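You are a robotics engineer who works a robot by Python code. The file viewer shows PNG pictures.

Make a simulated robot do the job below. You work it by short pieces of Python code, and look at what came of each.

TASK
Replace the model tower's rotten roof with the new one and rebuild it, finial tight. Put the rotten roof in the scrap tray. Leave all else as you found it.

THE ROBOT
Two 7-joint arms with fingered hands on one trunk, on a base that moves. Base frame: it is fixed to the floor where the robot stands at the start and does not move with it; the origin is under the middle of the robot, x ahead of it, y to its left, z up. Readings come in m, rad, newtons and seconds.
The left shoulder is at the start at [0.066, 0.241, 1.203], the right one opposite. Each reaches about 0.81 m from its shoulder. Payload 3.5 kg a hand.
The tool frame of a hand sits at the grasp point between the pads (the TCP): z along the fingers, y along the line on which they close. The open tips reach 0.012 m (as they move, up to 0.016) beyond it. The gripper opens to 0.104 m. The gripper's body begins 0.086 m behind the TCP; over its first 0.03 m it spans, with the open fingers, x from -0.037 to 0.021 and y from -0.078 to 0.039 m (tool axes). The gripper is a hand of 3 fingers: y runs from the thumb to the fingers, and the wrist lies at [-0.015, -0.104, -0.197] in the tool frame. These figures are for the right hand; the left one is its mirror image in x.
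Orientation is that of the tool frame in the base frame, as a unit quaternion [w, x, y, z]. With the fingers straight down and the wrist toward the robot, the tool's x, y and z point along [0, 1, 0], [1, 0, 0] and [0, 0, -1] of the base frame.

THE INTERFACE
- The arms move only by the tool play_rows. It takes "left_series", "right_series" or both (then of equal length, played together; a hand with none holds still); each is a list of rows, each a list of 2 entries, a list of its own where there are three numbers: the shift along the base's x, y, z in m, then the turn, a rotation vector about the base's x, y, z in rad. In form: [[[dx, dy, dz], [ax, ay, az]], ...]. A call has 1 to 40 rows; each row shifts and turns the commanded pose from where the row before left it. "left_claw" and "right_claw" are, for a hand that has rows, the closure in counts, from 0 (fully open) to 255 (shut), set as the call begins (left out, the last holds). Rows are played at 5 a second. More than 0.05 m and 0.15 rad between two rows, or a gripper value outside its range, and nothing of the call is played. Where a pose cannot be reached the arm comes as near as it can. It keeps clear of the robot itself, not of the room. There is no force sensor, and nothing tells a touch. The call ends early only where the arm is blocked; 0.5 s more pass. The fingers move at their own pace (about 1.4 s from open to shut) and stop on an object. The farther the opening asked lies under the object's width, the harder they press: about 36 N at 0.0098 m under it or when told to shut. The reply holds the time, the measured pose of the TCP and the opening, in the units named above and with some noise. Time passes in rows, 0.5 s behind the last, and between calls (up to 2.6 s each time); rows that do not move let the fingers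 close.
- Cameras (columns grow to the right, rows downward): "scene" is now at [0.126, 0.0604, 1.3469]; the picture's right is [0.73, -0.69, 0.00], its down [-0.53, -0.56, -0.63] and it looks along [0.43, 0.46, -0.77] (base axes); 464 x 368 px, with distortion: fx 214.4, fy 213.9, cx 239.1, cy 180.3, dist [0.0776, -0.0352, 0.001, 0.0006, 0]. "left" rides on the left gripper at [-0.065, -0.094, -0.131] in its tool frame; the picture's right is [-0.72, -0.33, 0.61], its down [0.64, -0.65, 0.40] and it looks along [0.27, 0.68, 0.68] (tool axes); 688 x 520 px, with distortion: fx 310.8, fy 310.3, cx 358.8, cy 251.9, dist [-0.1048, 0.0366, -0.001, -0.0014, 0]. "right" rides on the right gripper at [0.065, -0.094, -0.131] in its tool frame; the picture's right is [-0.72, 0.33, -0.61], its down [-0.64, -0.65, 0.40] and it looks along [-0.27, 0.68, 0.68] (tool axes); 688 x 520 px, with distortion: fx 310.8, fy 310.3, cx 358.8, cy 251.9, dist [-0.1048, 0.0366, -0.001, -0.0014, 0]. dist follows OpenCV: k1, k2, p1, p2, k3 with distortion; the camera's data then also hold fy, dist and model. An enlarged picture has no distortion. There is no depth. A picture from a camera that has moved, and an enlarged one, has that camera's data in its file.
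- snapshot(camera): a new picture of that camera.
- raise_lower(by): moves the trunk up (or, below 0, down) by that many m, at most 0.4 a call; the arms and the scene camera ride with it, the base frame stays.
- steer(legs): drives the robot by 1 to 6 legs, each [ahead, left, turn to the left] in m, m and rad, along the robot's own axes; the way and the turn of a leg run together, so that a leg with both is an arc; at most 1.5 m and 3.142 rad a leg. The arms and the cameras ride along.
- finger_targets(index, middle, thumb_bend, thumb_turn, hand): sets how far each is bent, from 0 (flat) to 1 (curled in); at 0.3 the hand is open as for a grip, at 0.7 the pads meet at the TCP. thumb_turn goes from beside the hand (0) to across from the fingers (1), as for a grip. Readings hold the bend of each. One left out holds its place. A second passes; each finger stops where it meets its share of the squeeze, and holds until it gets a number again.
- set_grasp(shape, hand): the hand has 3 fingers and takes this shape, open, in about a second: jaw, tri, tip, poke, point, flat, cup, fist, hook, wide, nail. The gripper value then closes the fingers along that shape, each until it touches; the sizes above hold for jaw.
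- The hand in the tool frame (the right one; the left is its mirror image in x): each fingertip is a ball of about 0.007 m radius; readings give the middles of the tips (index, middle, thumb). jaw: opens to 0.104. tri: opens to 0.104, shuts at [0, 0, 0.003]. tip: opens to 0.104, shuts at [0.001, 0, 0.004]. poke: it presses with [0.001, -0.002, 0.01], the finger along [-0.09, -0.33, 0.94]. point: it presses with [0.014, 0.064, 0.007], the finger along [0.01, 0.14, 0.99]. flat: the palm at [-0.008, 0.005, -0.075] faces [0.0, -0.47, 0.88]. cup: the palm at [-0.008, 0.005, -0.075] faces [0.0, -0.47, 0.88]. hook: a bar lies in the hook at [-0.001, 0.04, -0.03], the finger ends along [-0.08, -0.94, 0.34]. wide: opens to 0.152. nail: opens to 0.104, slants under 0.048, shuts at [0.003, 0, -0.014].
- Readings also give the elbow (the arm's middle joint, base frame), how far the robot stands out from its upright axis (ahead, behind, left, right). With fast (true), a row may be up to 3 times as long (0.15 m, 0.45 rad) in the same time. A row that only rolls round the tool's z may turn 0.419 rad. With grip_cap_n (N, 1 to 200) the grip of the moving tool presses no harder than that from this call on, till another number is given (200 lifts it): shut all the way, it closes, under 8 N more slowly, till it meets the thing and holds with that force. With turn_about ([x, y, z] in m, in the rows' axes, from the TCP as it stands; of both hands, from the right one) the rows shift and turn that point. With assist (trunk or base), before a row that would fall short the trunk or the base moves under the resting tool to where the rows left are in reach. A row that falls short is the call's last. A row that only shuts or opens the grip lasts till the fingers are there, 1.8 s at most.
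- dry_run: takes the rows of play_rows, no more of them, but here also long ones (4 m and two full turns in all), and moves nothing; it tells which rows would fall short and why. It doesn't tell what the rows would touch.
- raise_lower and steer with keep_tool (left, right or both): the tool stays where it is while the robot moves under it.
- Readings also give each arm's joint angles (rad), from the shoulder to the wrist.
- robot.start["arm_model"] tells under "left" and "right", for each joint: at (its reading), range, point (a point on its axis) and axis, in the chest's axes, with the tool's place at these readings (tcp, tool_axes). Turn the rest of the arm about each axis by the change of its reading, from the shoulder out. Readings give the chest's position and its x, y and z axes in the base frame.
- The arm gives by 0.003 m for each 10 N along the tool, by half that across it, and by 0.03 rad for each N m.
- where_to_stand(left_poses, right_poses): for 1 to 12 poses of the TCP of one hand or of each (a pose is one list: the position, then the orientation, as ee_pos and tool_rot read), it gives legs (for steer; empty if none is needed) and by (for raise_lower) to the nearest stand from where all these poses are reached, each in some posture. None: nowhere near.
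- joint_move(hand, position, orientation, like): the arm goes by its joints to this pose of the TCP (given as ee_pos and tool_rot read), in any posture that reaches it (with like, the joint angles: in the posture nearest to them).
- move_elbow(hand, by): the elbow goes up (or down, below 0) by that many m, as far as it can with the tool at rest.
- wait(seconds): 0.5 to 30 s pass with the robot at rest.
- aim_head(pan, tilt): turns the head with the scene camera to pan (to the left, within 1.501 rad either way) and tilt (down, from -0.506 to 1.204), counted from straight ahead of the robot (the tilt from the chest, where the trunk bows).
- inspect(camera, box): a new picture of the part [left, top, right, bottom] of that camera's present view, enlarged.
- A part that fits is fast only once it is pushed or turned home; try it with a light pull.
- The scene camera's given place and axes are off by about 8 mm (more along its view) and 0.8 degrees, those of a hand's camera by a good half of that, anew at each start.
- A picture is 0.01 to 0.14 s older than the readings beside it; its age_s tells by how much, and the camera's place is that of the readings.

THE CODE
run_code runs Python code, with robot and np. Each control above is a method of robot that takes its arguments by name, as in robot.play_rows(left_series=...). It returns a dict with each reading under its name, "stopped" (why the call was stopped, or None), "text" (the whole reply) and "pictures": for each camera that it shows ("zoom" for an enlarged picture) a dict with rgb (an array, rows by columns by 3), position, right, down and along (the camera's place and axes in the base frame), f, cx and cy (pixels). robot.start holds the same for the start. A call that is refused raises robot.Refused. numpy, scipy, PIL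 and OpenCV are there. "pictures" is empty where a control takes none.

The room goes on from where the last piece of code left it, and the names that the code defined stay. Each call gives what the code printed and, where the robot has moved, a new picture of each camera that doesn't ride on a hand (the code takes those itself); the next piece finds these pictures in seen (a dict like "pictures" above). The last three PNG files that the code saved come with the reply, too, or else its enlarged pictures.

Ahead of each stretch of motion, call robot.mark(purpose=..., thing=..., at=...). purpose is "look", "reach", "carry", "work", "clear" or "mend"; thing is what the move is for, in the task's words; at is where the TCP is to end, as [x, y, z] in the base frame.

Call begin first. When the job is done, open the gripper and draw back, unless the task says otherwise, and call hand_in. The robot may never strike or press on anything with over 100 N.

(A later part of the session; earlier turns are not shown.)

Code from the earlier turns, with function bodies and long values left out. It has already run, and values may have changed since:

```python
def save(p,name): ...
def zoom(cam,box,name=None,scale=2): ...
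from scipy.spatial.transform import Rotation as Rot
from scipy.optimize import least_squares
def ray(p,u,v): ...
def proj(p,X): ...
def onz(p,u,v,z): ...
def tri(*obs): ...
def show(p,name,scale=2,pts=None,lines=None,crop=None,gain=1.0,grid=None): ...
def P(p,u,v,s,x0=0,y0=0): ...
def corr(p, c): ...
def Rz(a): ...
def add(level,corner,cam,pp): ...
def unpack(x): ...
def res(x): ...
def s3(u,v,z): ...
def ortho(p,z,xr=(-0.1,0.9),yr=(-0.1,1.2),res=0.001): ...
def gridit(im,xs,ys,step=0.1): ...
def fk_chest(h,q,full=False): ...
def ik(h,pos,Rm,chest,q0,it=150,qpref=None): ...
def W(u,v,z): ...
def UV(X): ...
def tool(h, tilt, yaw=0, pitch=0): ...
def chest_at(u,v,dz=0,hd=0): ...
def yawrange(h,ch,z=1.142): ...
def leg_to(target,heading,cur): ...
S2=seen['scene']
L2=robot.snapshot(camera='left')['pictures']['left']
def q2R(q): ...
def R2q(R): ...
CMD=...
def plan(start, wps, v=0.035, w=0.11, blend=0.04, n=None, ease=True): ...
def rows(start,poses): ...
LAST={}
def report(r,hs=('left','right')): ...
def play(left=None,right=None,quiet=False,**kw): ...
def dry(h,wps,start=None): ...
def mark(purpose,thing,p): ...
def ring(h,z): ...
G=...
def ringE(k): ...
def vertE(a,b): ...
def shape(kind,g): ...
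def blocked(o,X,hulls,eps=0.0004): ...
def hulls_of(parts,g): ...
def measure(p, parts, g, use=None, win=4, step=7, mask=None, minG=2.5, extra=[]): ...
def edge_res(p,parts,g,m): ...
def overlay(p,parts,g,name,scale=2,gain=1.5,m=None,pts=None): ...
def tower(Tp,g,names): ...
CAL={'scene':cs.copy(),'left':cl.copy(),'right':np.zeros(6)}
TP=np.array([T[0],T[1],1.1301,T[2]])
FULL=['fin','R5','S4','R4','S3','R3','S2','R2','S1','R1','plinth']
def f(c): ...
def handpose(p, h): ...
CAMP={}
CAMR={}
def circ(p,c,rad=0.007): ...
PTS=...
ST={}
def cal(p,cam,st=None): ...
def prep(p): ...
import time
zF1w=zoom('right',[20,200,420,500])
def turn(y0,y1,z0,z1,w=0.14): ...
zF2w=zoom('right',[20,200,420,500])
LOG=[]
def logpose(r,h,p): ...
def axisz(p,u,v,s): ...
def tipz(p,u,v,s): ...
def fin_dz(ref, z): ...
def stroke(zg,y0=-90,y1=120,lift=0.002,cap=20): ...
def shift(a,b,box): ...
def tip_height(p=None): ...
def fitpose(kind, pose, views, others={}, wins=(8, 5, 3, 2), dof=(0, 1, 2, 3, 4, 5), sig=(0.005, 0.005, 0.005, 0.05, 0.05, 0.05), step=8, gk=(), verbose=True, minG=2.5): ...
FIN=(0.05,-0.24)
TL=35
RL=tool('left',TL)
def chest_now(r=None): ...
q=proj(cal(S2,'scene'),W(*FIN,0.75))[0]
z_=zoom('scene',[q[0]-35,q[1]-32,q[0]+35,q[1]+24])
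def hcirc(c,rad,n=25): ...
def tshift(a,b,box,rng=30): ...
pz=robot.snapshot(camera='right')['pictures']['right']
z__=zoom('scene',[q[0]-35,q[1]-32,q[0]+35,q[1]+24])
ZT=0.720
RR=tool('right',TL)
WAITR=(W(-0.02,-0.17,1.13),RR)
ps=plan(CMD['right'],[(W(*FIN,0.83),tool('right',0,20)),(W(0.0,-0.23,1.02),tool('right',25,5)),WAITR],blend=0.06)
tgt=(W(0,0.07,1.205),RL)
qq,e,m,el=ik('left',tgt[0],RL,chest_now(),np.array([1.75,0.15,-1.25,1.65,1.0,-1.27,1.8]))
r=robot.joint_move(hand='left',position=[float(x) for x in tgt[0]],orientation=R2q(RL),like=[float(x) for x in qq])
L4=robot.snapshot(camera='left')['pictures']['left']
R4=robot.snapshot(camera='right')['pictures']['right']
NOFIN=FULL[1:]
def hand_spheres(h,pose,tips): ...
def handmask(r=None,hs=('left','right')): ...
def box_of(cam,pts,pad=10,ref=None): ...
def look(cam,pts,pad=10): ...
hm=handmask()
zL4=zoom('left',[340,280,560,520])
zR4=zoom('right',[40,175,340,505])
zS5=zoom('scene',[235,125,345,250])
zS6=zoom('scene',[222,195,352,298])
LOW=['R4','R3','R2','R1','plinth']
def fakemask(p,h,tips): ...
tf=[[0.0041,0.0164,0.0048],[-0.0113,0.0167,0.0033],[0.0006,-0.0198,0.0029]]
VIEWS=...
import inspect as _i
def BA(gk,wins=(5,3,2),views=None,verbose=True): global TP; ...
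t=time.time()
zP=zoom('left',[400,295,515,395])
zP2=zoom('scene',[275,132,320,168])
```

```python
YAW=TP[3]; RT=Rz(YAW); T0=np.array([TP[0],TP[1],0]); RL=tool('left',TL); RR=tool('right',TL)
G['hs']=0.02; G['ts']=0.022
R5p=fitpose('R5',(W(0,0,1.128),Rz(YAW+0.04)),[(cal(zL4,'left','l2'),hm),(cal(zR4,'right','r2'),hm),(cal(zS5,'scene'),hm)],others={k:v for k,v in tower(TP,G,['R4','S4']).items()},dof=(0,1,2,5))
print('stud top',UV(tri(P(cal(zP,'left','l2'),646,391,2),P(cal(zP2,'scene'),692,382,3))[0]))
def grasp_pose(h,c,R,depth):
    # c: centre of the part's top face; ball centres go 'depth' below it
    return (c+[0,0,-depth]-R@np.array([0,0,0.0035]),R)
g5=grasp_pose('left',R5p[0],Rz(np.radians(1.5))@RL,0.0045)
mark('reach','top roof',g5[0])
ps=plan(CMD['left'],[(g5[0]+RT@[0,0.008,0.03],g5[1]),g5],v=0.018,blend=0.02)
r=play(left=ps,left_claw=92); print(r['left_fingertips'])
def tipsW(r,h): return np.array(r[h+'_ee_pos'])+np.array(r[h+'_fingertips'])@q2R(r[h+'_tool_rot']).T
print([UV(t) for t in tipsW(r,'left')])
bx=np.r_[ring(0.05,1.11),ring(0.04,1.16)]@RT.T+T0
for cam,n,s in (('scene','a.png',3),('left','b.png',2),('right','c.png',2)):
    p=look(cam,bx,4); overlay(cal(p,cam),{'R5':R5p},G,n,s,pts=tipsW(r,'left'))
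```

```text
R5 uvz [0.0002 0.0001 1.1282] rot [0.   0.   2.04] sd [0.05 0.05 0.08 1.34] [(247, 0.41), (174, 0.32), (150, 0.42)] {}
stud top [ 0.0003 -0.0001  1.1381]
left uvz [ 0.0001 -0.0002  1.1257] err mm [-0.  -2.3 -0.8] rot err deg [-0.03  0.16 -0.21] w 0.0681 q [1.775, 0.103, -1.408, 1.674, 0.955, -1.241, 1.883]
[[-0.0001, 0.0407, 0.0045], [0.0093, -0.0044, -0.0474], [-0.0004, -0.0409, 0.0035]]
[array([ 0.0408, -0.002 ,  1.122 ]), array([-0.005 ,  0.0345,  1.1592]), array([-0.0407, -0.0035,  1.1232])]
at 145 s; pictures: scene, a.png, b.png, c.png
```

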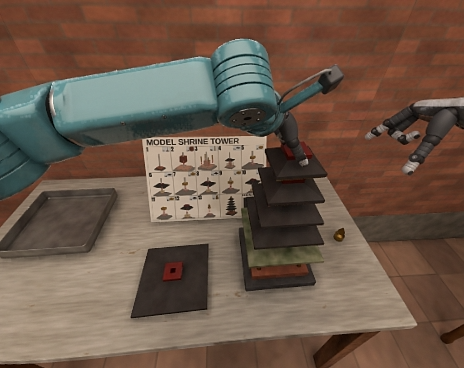

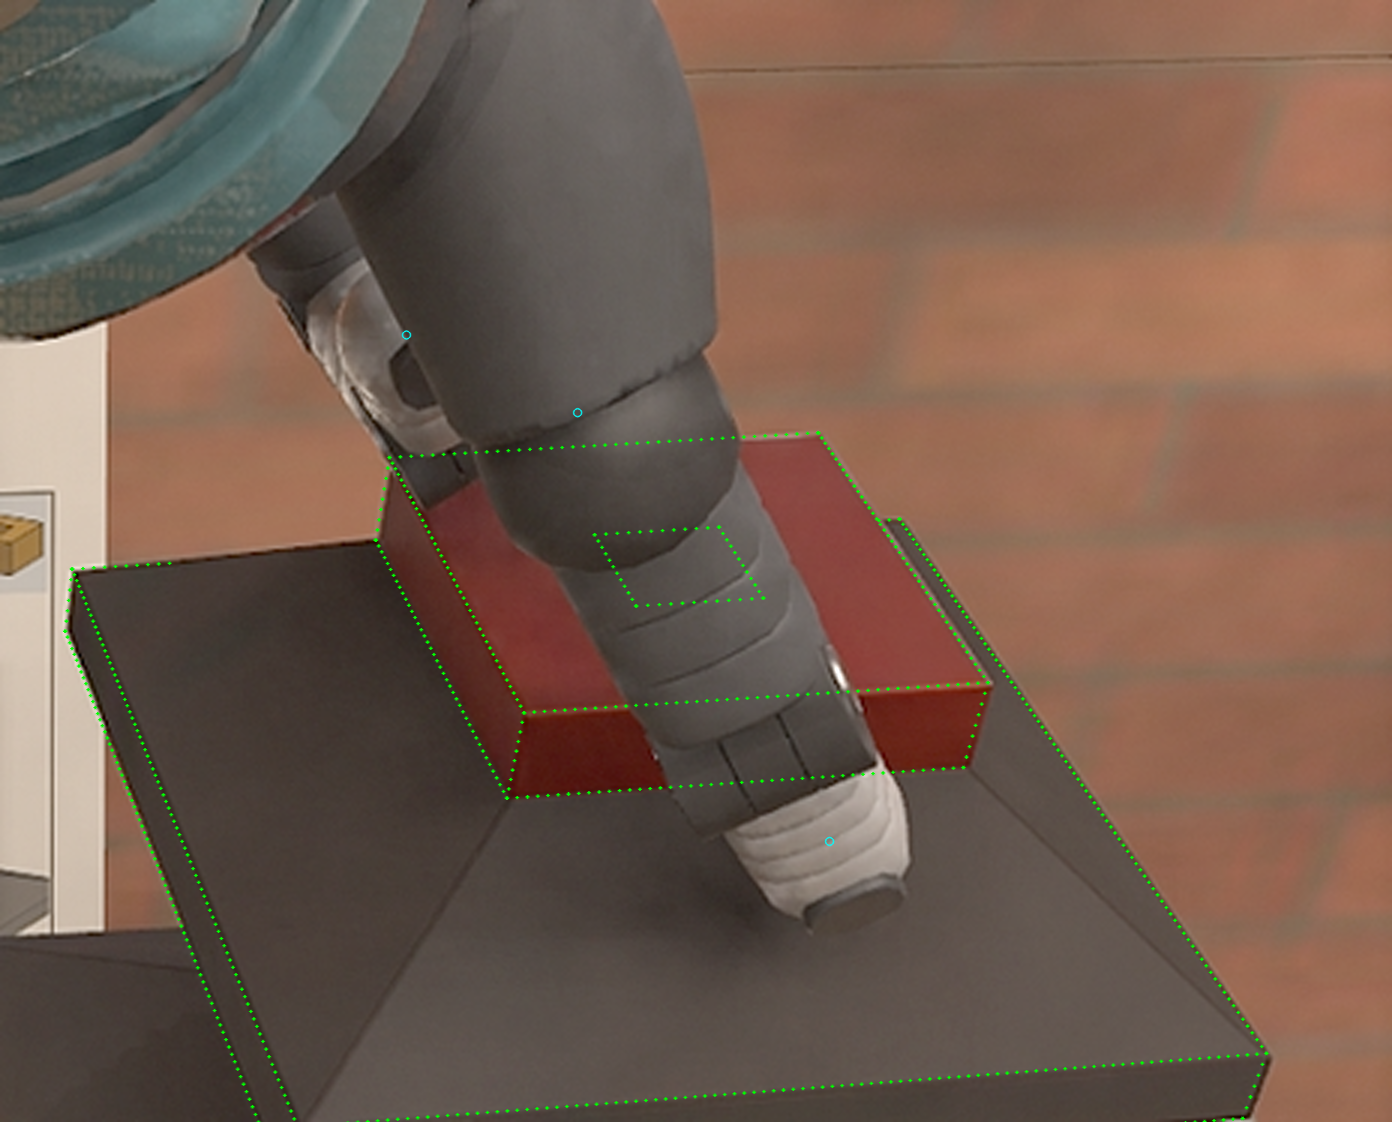

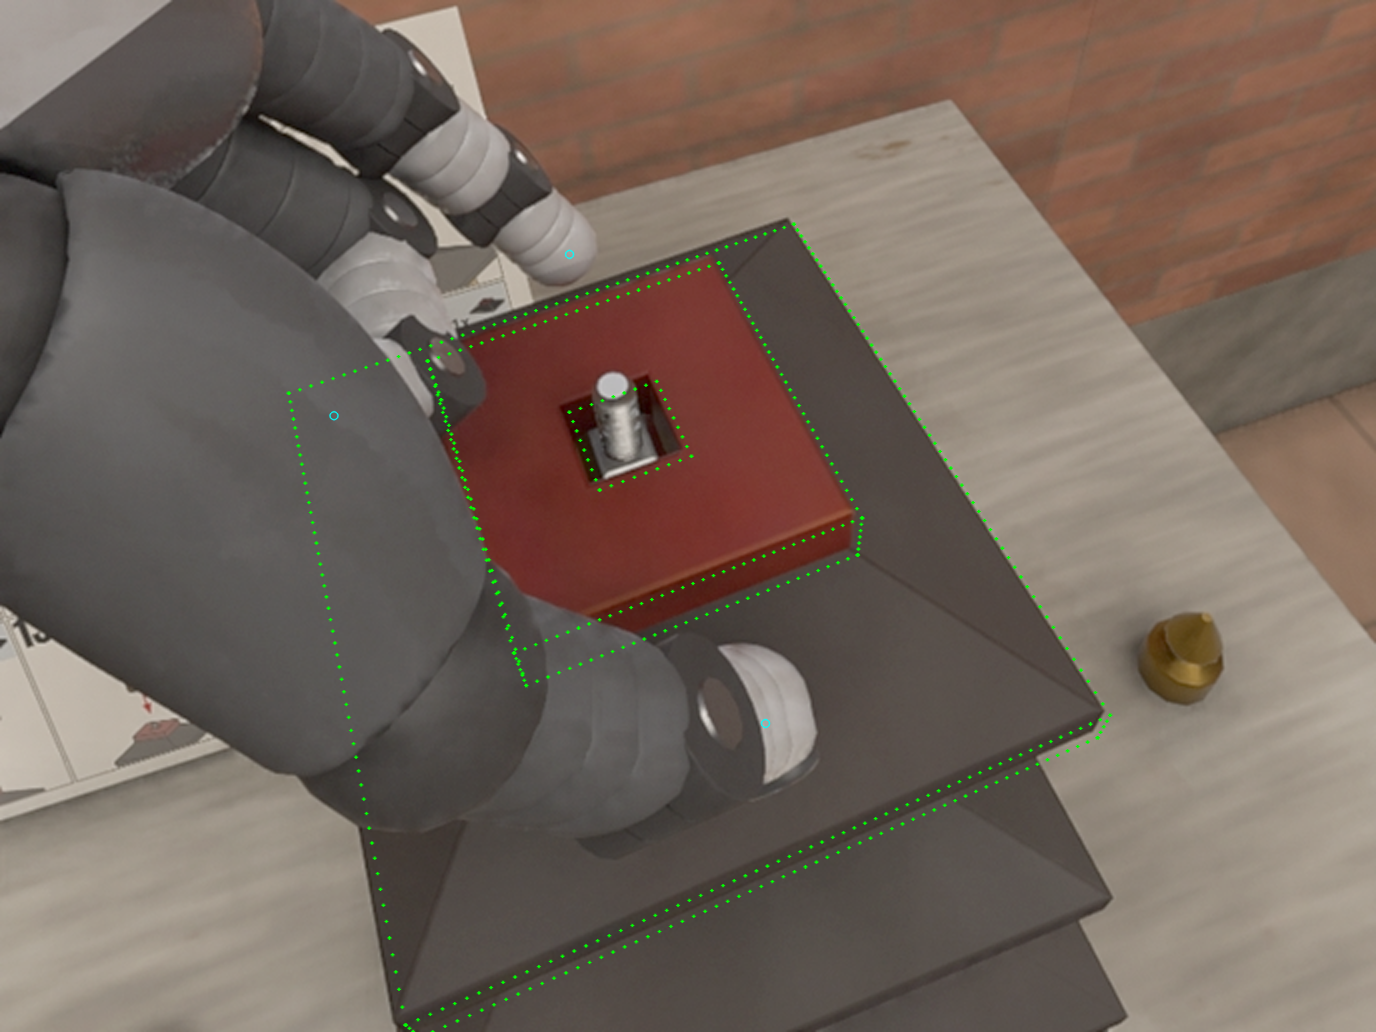

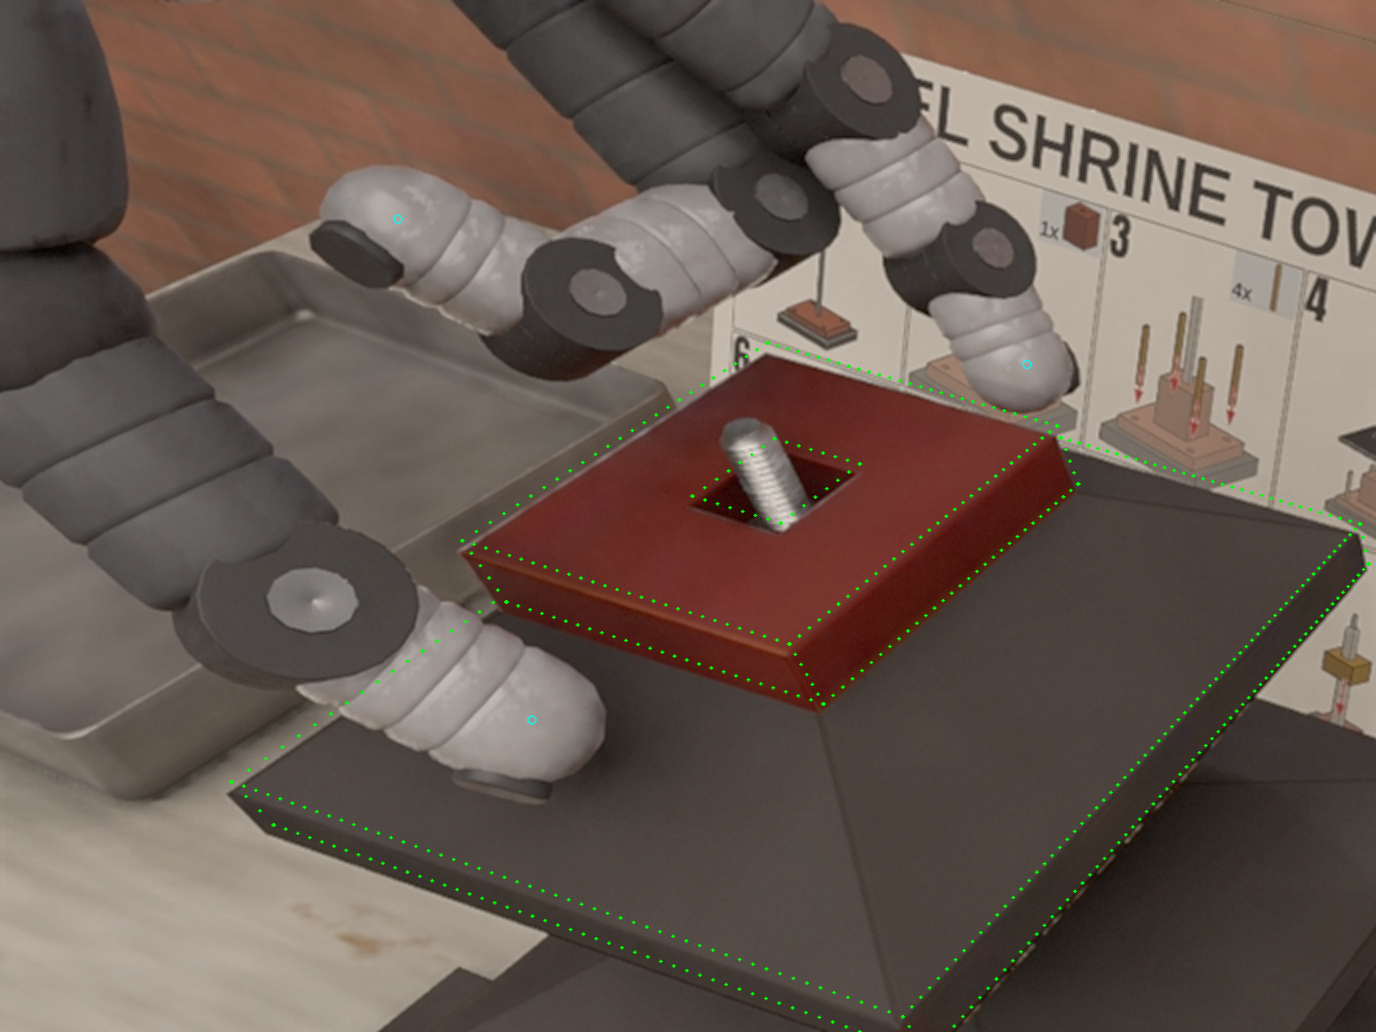

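```python
CAMP['right']=np.array([0.0645,-0.0938,-0.1308]); CAMP['left']=np.array([-0.0645,-0.0938,-0.1308])
Mr=(CAMR['right']+np.diag([-1,1,1])@CAMR['left']@np.diag([-1,1,1]))/2
Mr=np.mean([R.T@np.stack([c['right'],c['down'],c['along']],1) for h,pos,R,c,cm in LOG],0); U_,_,V_=np.linalg.svd(Mr); CAMR['right']=U_@V_
CAMR['left']=np.diag([-1,1,1])@CAMR['right']@np.diag([-1,1,1]); print(CAMR['right'].T)
def locate(ps,cam,parts,use=None,mask=None,wins=(10,6,3,2),verbose=True,sig=(0.0012,0.003)):
    # fit the pose error of one camera station against parts of known pose
    x=np.zeros(6)
    for p in ps: prep(p)
    for win in wins:
        ms=[measure(corr(p,CAL[cam]+x),parts,G,use=use,win=win,step=10,mask=mask) for p in ps]
        def f(x):
            R=[]
            for p,m in zip(ps,ms):
                e=edge_res(corr(p,CAL[cam]+x),parts,G,m)/max(0.6,win/4); R.append(0.5*np.sign(e)*np.sqrt(np.log1p(e*e)))
            return np.concatenate(R+[x/np.repeat(sig,3)])
        x=least_squares(f,x,x_scale=0.001,max_nfev=20).x
    if verbose:
        e=np.concatenate([edge_res(corr(p,CAL[cam]+x),parts,G,m) for p,m in zip(ps,ms)]); print('locate',cam,np.round(x*1000,2),len(e),round(float(np.median(np.abs(e))),2))
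    return x
def hand_true(p,h,x): return handpose(corr(p,x),h)
def herr(h,hp): return np.round(1000*RT.T@(hp[0]-CMD[h][0]),2),np.round(np.degrees(RT.T@Rot.from_matrix(hp[1]@CMD[h][1].T).as_rotvec()),2)
hm=handmask(); pl=look('left',bx,4)
parts={'R5':R5p,**tower(TP,G,['S4','R4','R3','R2','R1'])}
x=locate([pl],'left',parts,mask=hm); hp=hand_true(pl,'left',x); print('cam',herr('left',handpose(pl,'left')),'true',herr('left',hp))
overlay(corr(pl,CAL['left']+x),parts,G,'a.png')
```

```text
[[-0.7192  0.3256 -0.6138]
 [-0.6407 -0.6527  0.4044]
 [-0.269   0.6841  0.678 ]]
locate left [ 1.39  1.02  0.79 -1.16 -0.46  0.99] 208 0.4
cam (array([ 0.5 , -1.22,  0.42]), array([-0.07,  0.08, -0.08])) true (array([-0.17, -2.2 , -1.09]), array([ 0.01,  0.13, -0.09]))
at 145 s; pictures: a.png
```

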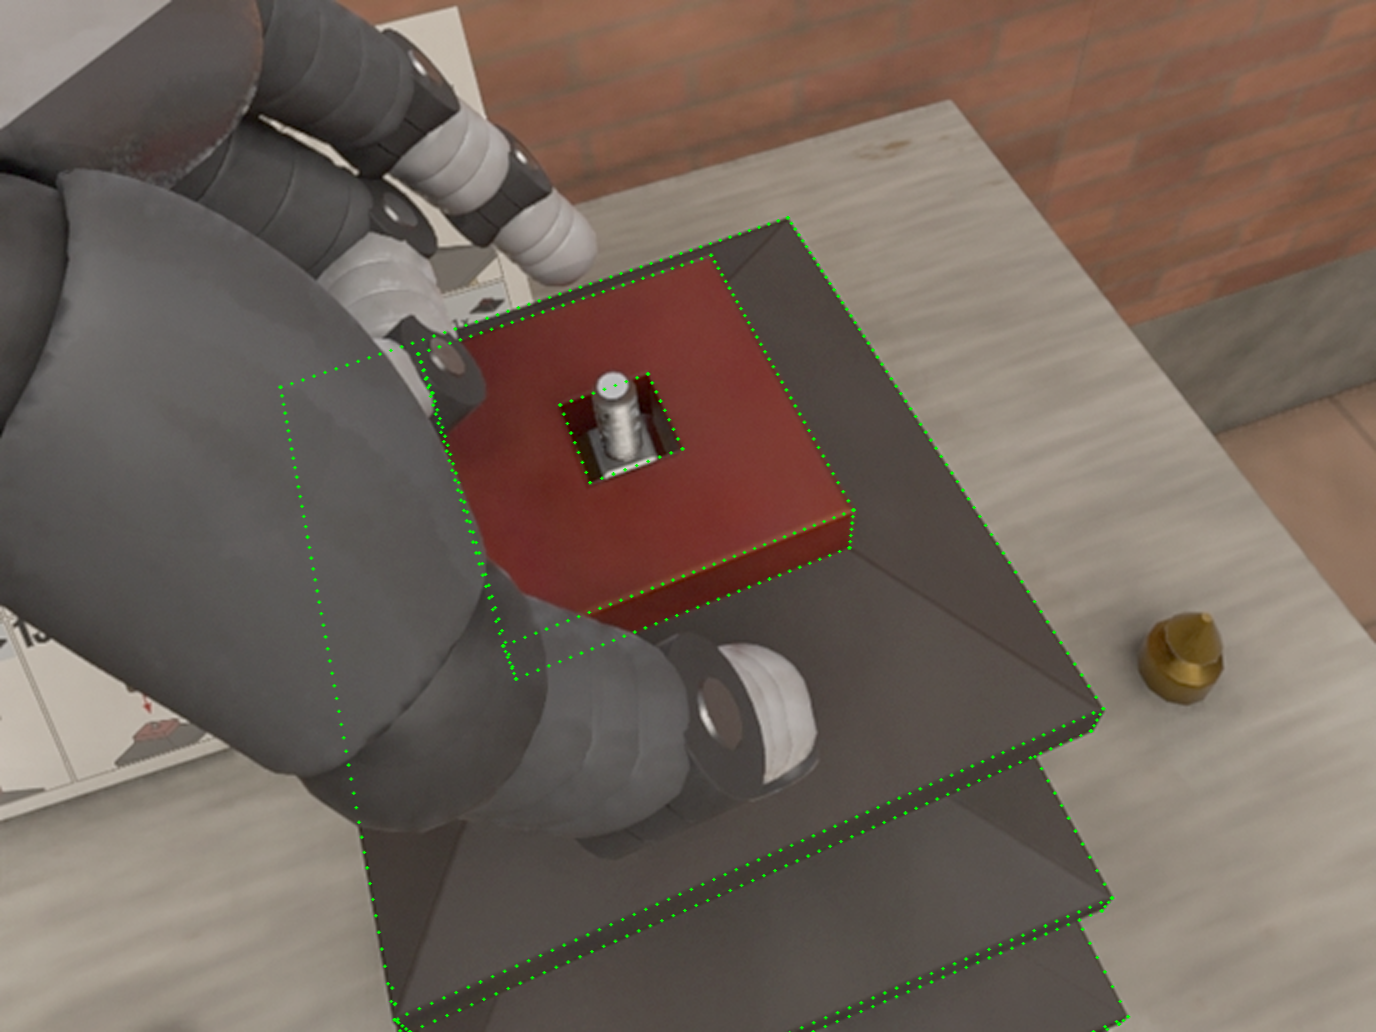

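```python
CMD['left']=(hp[0],CMD['left'][1])
r=play(left=[g5,g5],quiet=True)
r=play(left=[g5],left_claw=255,grip_cap_n=25); print(r['left_fingertips'])
hm=handmask(); pl=look('left',bx,4); LOWP=tower(TP,G,['S4','R4','R3','R2','R1'])
x=locate([pl],'left',{'R5':R5p,**LOWP},use=['R4','R3','R2','R1'],mask=hm); hp=hand_true(pl,'left',x); print('cam',herr('left',handpose(pl,'left')),'true',herr('left',hp))
R5g=fitpose('R5',R5p,[(corr(pl,CAL['left']+x),hm)],others=LOWP)
mark('carry','top roof',W(0.0,0.635,0.758))
up=(g5[0]+[0,0,0.012],Rz(np.radians(-0.3))@RL)
r=play(left=plan(CMD['left'],[up],v=0.005)); print(r['left_fingertips'])
hm=handmask(); pl2=look('left',bx,4)
x2=locate([pl2],'left',{'R5':(R5p[0]+[0,0,0.012],RT),**LOWP},use=['R4','R3','R2','R1'],mask=hm); hp2=hand_true(pl2,'left',x2); print('cam',herr('left',handpose(pl2,'left')),'true',herr('left',hp2))
R5h=fitpose('R5',(R5p[0]+[0,0,0.012],RT),[(corr(pl2,CAL['left']+x2),hm)],others=LOWP,wins=(14,8,5,3,2))
overlay(corr(pl2,CAL['left']+x2),{'R5':R5h,**LOWP},G,'a.png')
overlay(cal(look('right',bx,4),'right','r2'),{'R5':R5h,**LOWP},G,'b.png')
```

```text
left uvz [0.0012 0.0029 1.1273] err mm [1.1 0.8 0.8] rot err deg [ 0.11  0.03 -0.  ] w 0.039 q [1.775, 0.112, -1.405, 1.681, 0.958, -1.243, 1.88]
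[[-0.0007, 0.0267, 0.0034], [0.0095, -0.0043, -0.0514], [-0.0007, -0.0289, 0.0031]]
locate left [ 0.7   0.02  1.19  0.5  -0.21  0.41] 51 0.3
cam (array([0.48, 1.18, 0.94]), array([ 0.07,  0.1 , -0.16])) true (array([1.16, 0.36, 0.06]), array([ 0.09,  0.06, -0.17]))
R5 uvz [0.0013 0.0005 1.1287] rot [0.04 0.16 2.53] sd [0.09 0.08 0.19 2.29 2.74 1.32] [(201, 0.33)] {}
left uvz [0.0013 0.005  1.1414] err mm [1.2 2.9 2.9] rot err deg [0.15 0.13 0.2 ] w 0.0375 q [1.792, 0.115, -1.381, 1.665, 0.998, -1.237, 1.831]
[[0.0016, 0.0279, 0.004], [0.0089, -0.0022, -0.0578], [-0.0007, -0.0289, 0.0031]]
locate left [ 0.34  0.45 -0.51 -0.24 -0.42 -1.43] 66 0.28
cam (array([0.62, 1.34, 1.2 ]), array([0.04, 0.  , 0.09])) true (array([-0.15,  1.28,  1.2 ]), array([0.01, 0.02, 0.16]))
R5 uvz [-0.0003  0.0016  1.1416] rot [-1.34  0.4   1.95] sd [0.08 0.07 0.14 2.08 2.21 1.36] [(222, 0.22)] {}
at 149 s; pictures: scene, a.png, b.png
```

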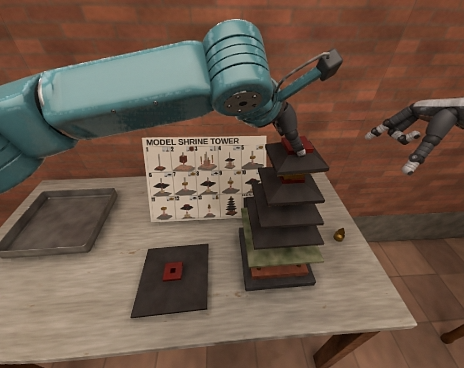

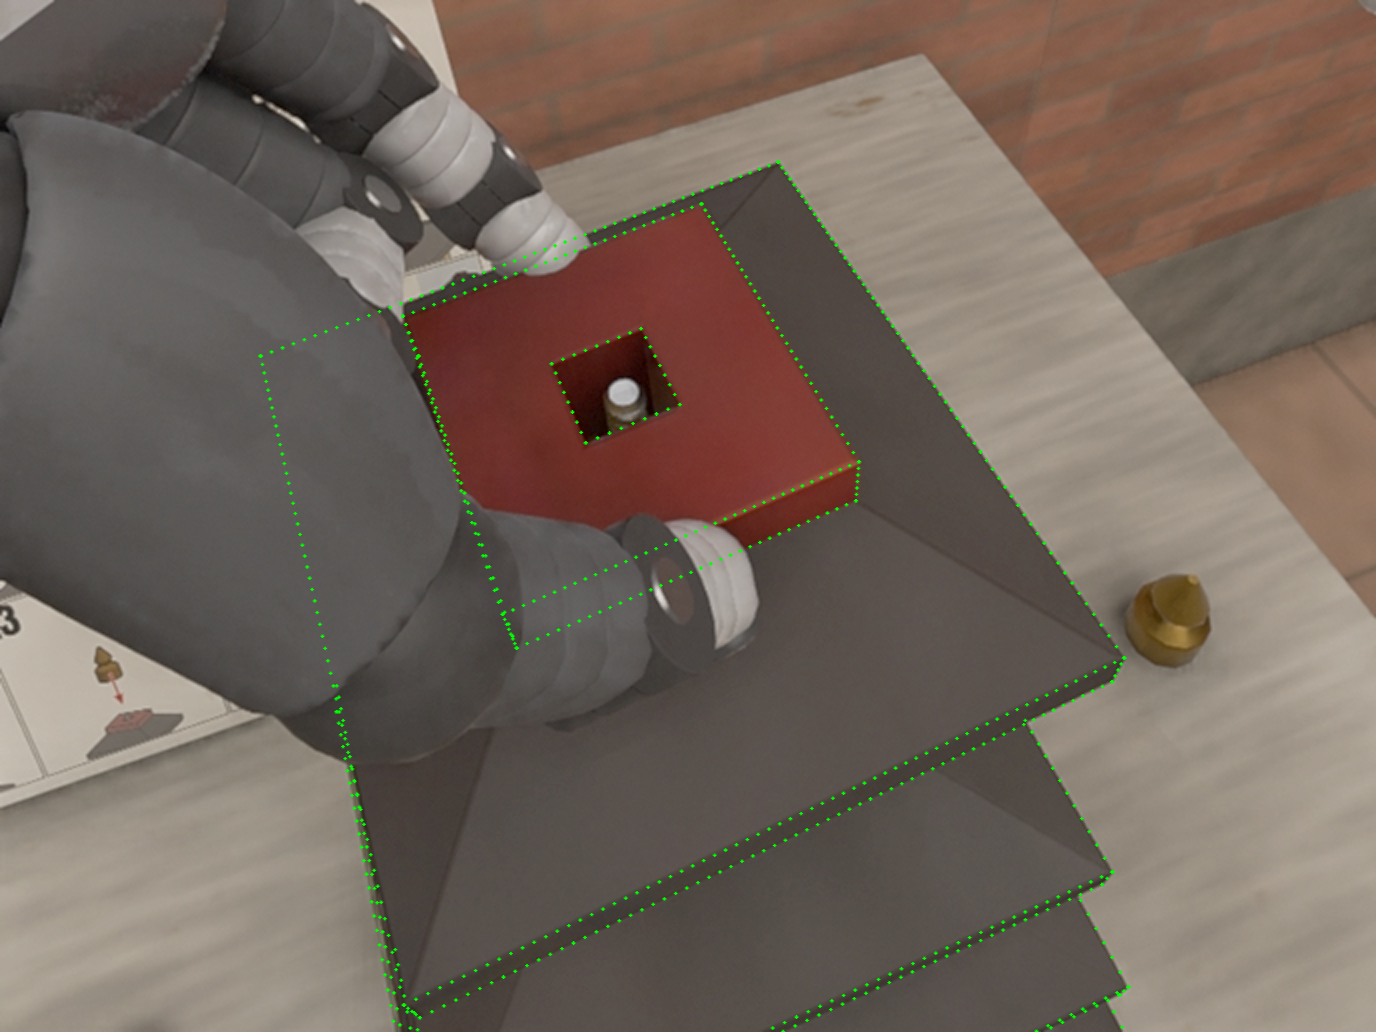

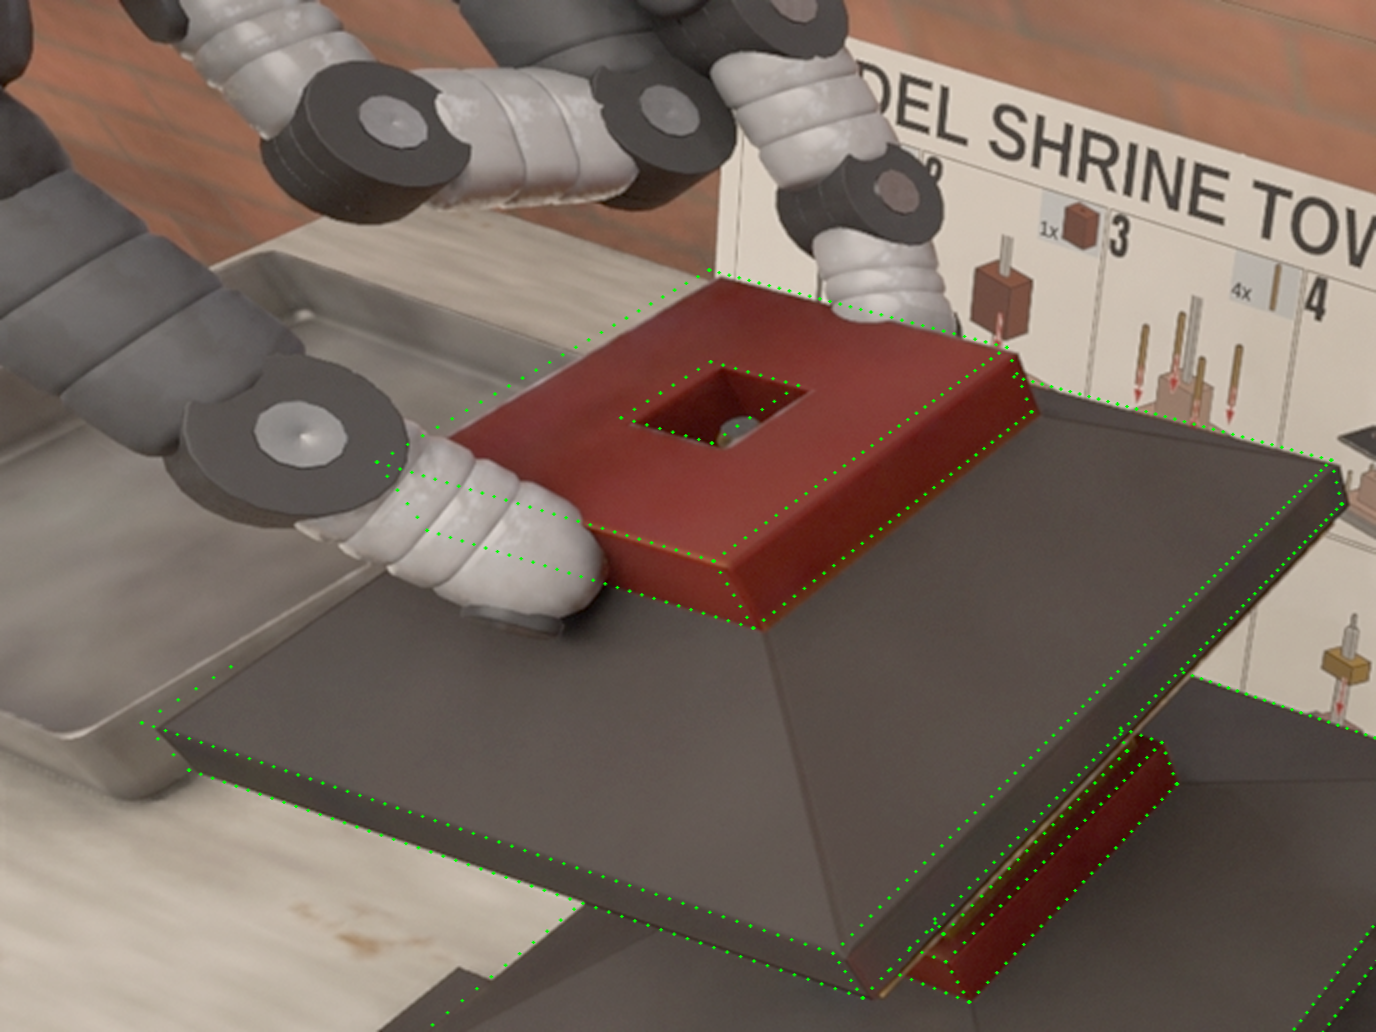

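```python
up=(g5[0]+RT@[0,-0.001,0.062],CMD['left'][1])
r=play(left=plan(CMD['left'],[up],v=0.011)); print(r['left_fingertips'])
hm=handmask(); bx2=bx+[0,0,0.06]; pl2=look('left',np.r_[bx2,bx],4)
x2=locate([pl2],'left',{'R5':(R5p[0]+[0,0,0.062],RT),**LOWP},use=['R4','R3','R2','R1'],mask=hm); hp2=hand_true(pl2,'left',x2); print('cam',herr('left',handpose(pl2,'left')),'true',herr('left',hp2))
R5h=fitpose('R5',(R5p[0]+[0,0,0.062],R5h[1]),[(corr(pl2,CAL['left']+x2),hm)],others=LOWP,wins=(20,14,8,5,3,2),sig=(.005,.005,.005,.1,.1,.1))
overlay(corr(pl2,CAL['left']+x2),{'R5':R5h,**LOWP},G,'a.png')
pr=look('right',np.r_[bx2,bx-[0,0,0.04]],4); overlay(cal(pr,'right','r2'),{'R5':R5h,**LOWP},G,'b.png')
```

```text
left uvz [0.0002 0.0028 1.1901] err mm [0.1 1.7 1.6] rot err deg [0.15 0.13 0.2 ] w 0.0375 q [1.88, 0.093, -1.325, 1.597, 1.101, -1.276, 1.775]
[[0.0016, 0.0279, 0.004], [0.0089, -0.0022, -0.0578], [0.0009, -0.0291, 0.0026]]
locate left [-0.18  0.75 -0.47 -0.88  0.67  0.24] 52 0.26
cam (array([0.11, 0.79, 1.37]), array([0.03, 0.08, 0.3 ])) true (array([-0.79,  1.21,  1.11]), array([0.03, 0.14, 0.26]))
R5 uvz [-0.0007  0.0006  1.191 ] rot [0.69 0.16 1.34] sd [0.09 0.08 0.16 2.46 2.76 1.42] [(197, 0.23)] {}
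at 151 s; pictures: scene, a.png, b.png
```

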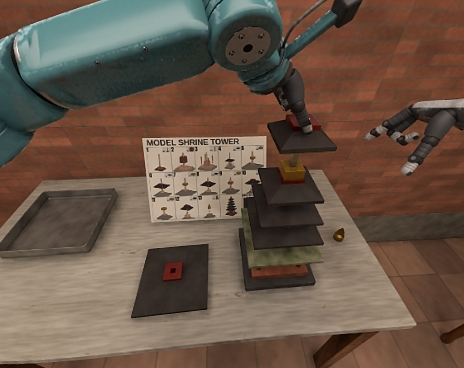

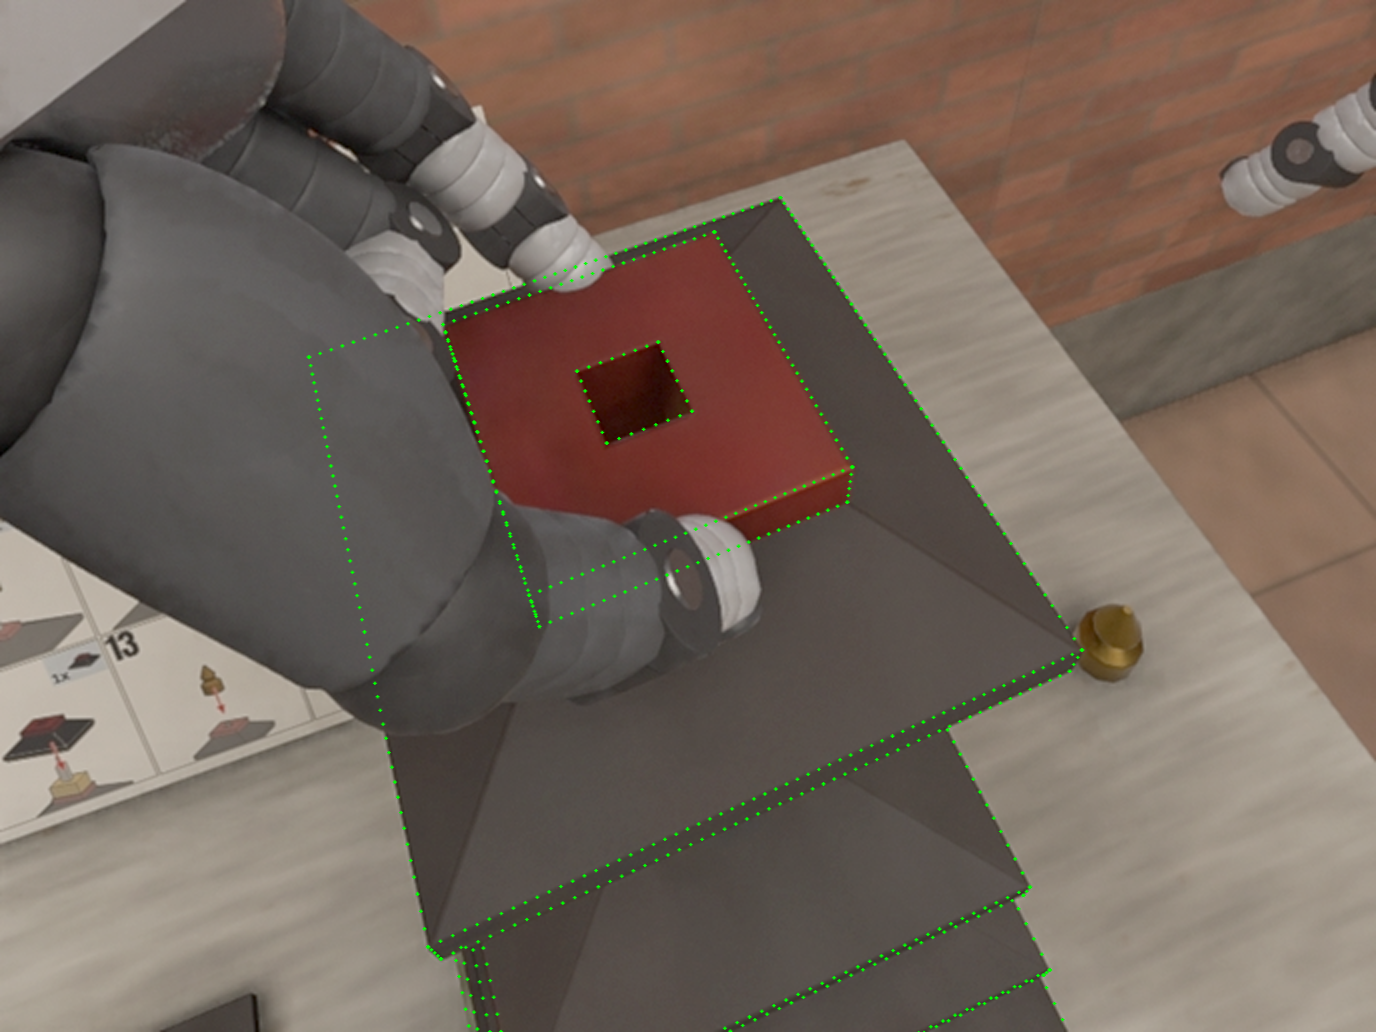

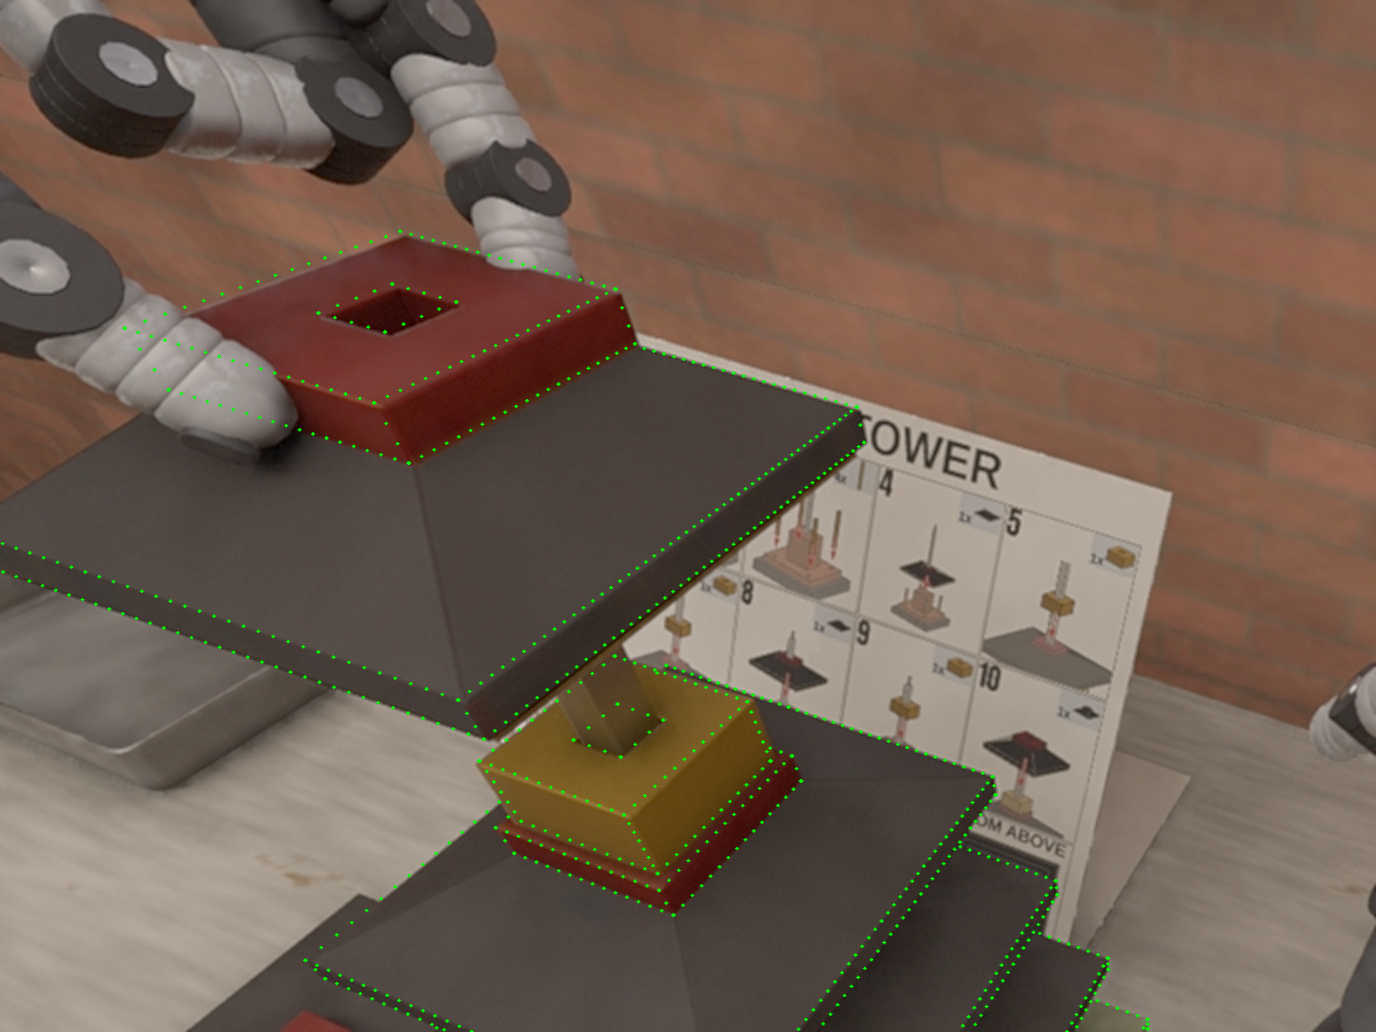

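```python
Sc2=cal(S2,'scene'); L2c=cal(L2,'left')
for n,a,b in [('tray FR rim',(116,190),(381,164)),('tray NR rim',(86,248),(437,237)),('card BL',(151,222),(486,151))]:
    X,e=tri((Sc2,*a),(L2c,*b)); print(n,UV(X),e)
for n,(u,v) in {'near edge':(100,360),'near edge r':(300,337),'NR':(417,324),'FR':(330,183)}.items(): print(n,UV(onz(Sc2,u,v,ZT)))
print('tray NL',UV(onz(L2c,336,316,0.75)),'table NL',UV(onz(L2c,353,491,ZT)))
PARK={'R5':(0.0,0.645),'R4':(-0.125,0.66),'R3':(0.07,0.487),'R2':(-0.10,0.498)}
for k,(u,v) in PARK.items():
    print(k); dry('left',[(W(u*0.5,0.25,1.17),RL),(W(u,v,0.85),RL),(W(u,v,0.757),RL)])
```

```text
tray FR rim [0.332  0.5738 0.744 ] [0.0023996330855331955, 0.002399633085533253]
tray NR rim [0.073  0.5788 0.7408] [0.0009526706941705129, 0.0009526706941702654]
card BL [0.1678 0.4101 0.7242] [0.00045980435784883695, 0.00045980435784857203]
near edge [-0.2095  0.4414  0.72  ]
near edge r [-0.2115 -0.0209  0.72  ]
NR [-0.2085 -0.3243  0.72  ]
FR [ 0.3259 -0.3307  0.72  ]
tray NL [0.0748 0.8189 0.75  ] table NL [-0.193   0.9168  0.72  ]
R5
every row is in reach
left fingertips at the last pose, as now bent (base frame): [[0.228, 1.006, 0.754], [0.186, 1.037, 0.801], [0.174, 0.989, 0.755]]
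R4
every row is in reach
left fingertips at the last pose, as now bent (base frame): [[0.104, 0.982, 0.754], [0.063, 1.013, 0.801], [0.051, 0.966, 0.755]]
R3
every row is in reach
left fingertips at the last pose, as now bent (base frame): [[0.342, 0.876, 0.754], [0.301, 0.908, 0.801], [0.289, 0.86, 0.755]]
R2
every row is in reach
left fingertips at the last pose, as now bent (base frame): [[0.177, 0.835, 0.754], [0.136, 0.867, 0.801], [0.123, 0.819, 0.755]]
at 151 s; pictures: scene
```

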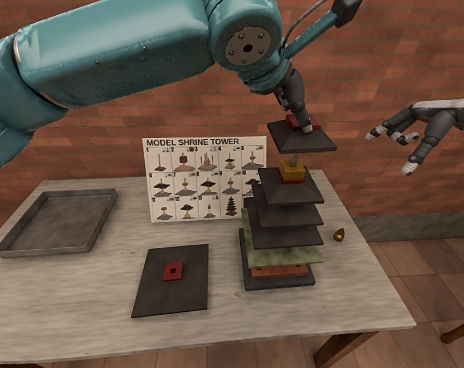

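```python
PARK={'R5':(-0.005,0.645),'R4':(-0.135,0.66),'R3':(0.07,0.487),'R2':(-0.11,0.498),'S4':(-0.04,-0.17),'S3':(-0.14,-0.17),'S2':(-0.04,-0.26),'S1':(-0.14,-0.26)}
ZR=0.7598; ZS=ZT+0.022
def inhand(hp,part): return (hp[1].T@(part[0]-hp[0]),hp[1].T@part[1])
def hand_for(ih,part): R=part[1]@ih[1].T; return (part[0]-R@ih[0],R)
def ztop(n): return TP[2]-(5-int(n[1]))*G['pitch']+(G['ts'] if n[0]=='S' else 0)
IH=inhand(hp2,R5h)
CMD['right']=(CMD['right'][0]+RT@[-0.0002,0.0006,-0.002],CMD['right'][1])
def carry_path(h,tg,zc=None,over=0.0012):
    s=1 if h=='left' else -1; a=CMD[h][0]; A=UV(a); B=UV(tg[0])
    w1=(W(A[0]+(B[0]-A[0])*0.2,s*(0.2 if h=='left' else 0.14),A[2]-0.005),CMD[h][1])
    w2=(tg[0]+[0,0,0.09],tg[1]); w3=(tg[0]+[0,0,0.008],tg[1])
    ps=plan(CMD[h],[w1,w2,w3],v=0.04,blend=0.07)
    return ps+[(tg[0]+[0,0,d],tg[1]) for d in (0.004,0.001,-over)]
tg=hand_for(IH,(W(*PARK['R5'],ZR),RT)); tg=(tg[0],CMD['left'][1])
mark('carry','top roof',tg[0])
pl_=carry_path('left',tg)
gS=grasp_pose('right',W(0,0,ztop('S4')),RR,0.008)
pr_=[CMD['right']]*4+plan(CMD['right'],[(gS[0]+RT@[0,-0.02,0.03],RR),gS],v=0.02,blend=0.03)
r=play(left=pl_,right=pr_,right_claw=118); print(r['right_fingertips'])
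hm=handmask(); bxS=np.r_[ring(0.06,ztop('R4')-0.03),ring(0.03,1.145)]@RT.T+T0
pr=look('right',bxS,4); LOWP=tower(TP,G,['S4','R4','R3','R2','R1','post'])
G['zp']=-0.006
x=locate([pr],'right',LOWP,use=['S4','R4','R3','R2','R1'],mask=hm); hp=hand_true(pr,'right',x); print('cam',herr('right',handpose(pr,'right')),'true',herr('right',hp))
overlay(corr(pr,CAL['right']+x),tower(TP,G,['S4','R4','R3','R2','R1','post']),G,'a.png')
pl=zoom('left',[230,200,500,470]); R5t=fitpose('R5',(W(*PARK['R5'],ZR),RT),[(cal(pl,'left'),hm)],wins=(20,14,8,5,3,2),sig=(.005,.005,.005,.1,.1,.1)); overlay(cal(pl,'left'),{'R5':R5t},G,'b.png')
```

```text
left uvz [-0.0053  0.6483  0.7593] err mm [-0.4  1.7  2.1] rot err deg [ 0.07 -0.2   0.24] w 0.0373 q [0.801, 0.899, -0.951, 0.454, 2.48, -1.002, -0.941]
right uvz [-0.0014 -0.0021  1.0831] err mm [-1.4 -0.1 -0. ] rot err deg [-0.22  0.23  0.45] w 0.0554 q [2.061, 1.11, -1.876, 2.126, 1.337, -0.717, 1.375]
[[0.0, 0.0354, 0.0043], [-0.0091, -0.0045, -0.0465], [0.0004, -0.036, 0.003]]
locate right [-0.73  0.49  0.05  0.05  1.36  0.58] 209 0.33
cam (array([-1.44, -0.74,  2.  ]), array([-0.08,  0.23,  0.46])) true (array([-1.89, -0.39,  1.58]), array([-0.11,  0.21,  0.38]))
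R5 uvz [-0.0045  0.6465  0.7607] rot [0.11 0.07 0.44] sd [0.09 0.08 0.16 2.49 2.8  1.41] [(199, 0.28)] {}
at 156 s; pictures: scene, a.png, b.png
```

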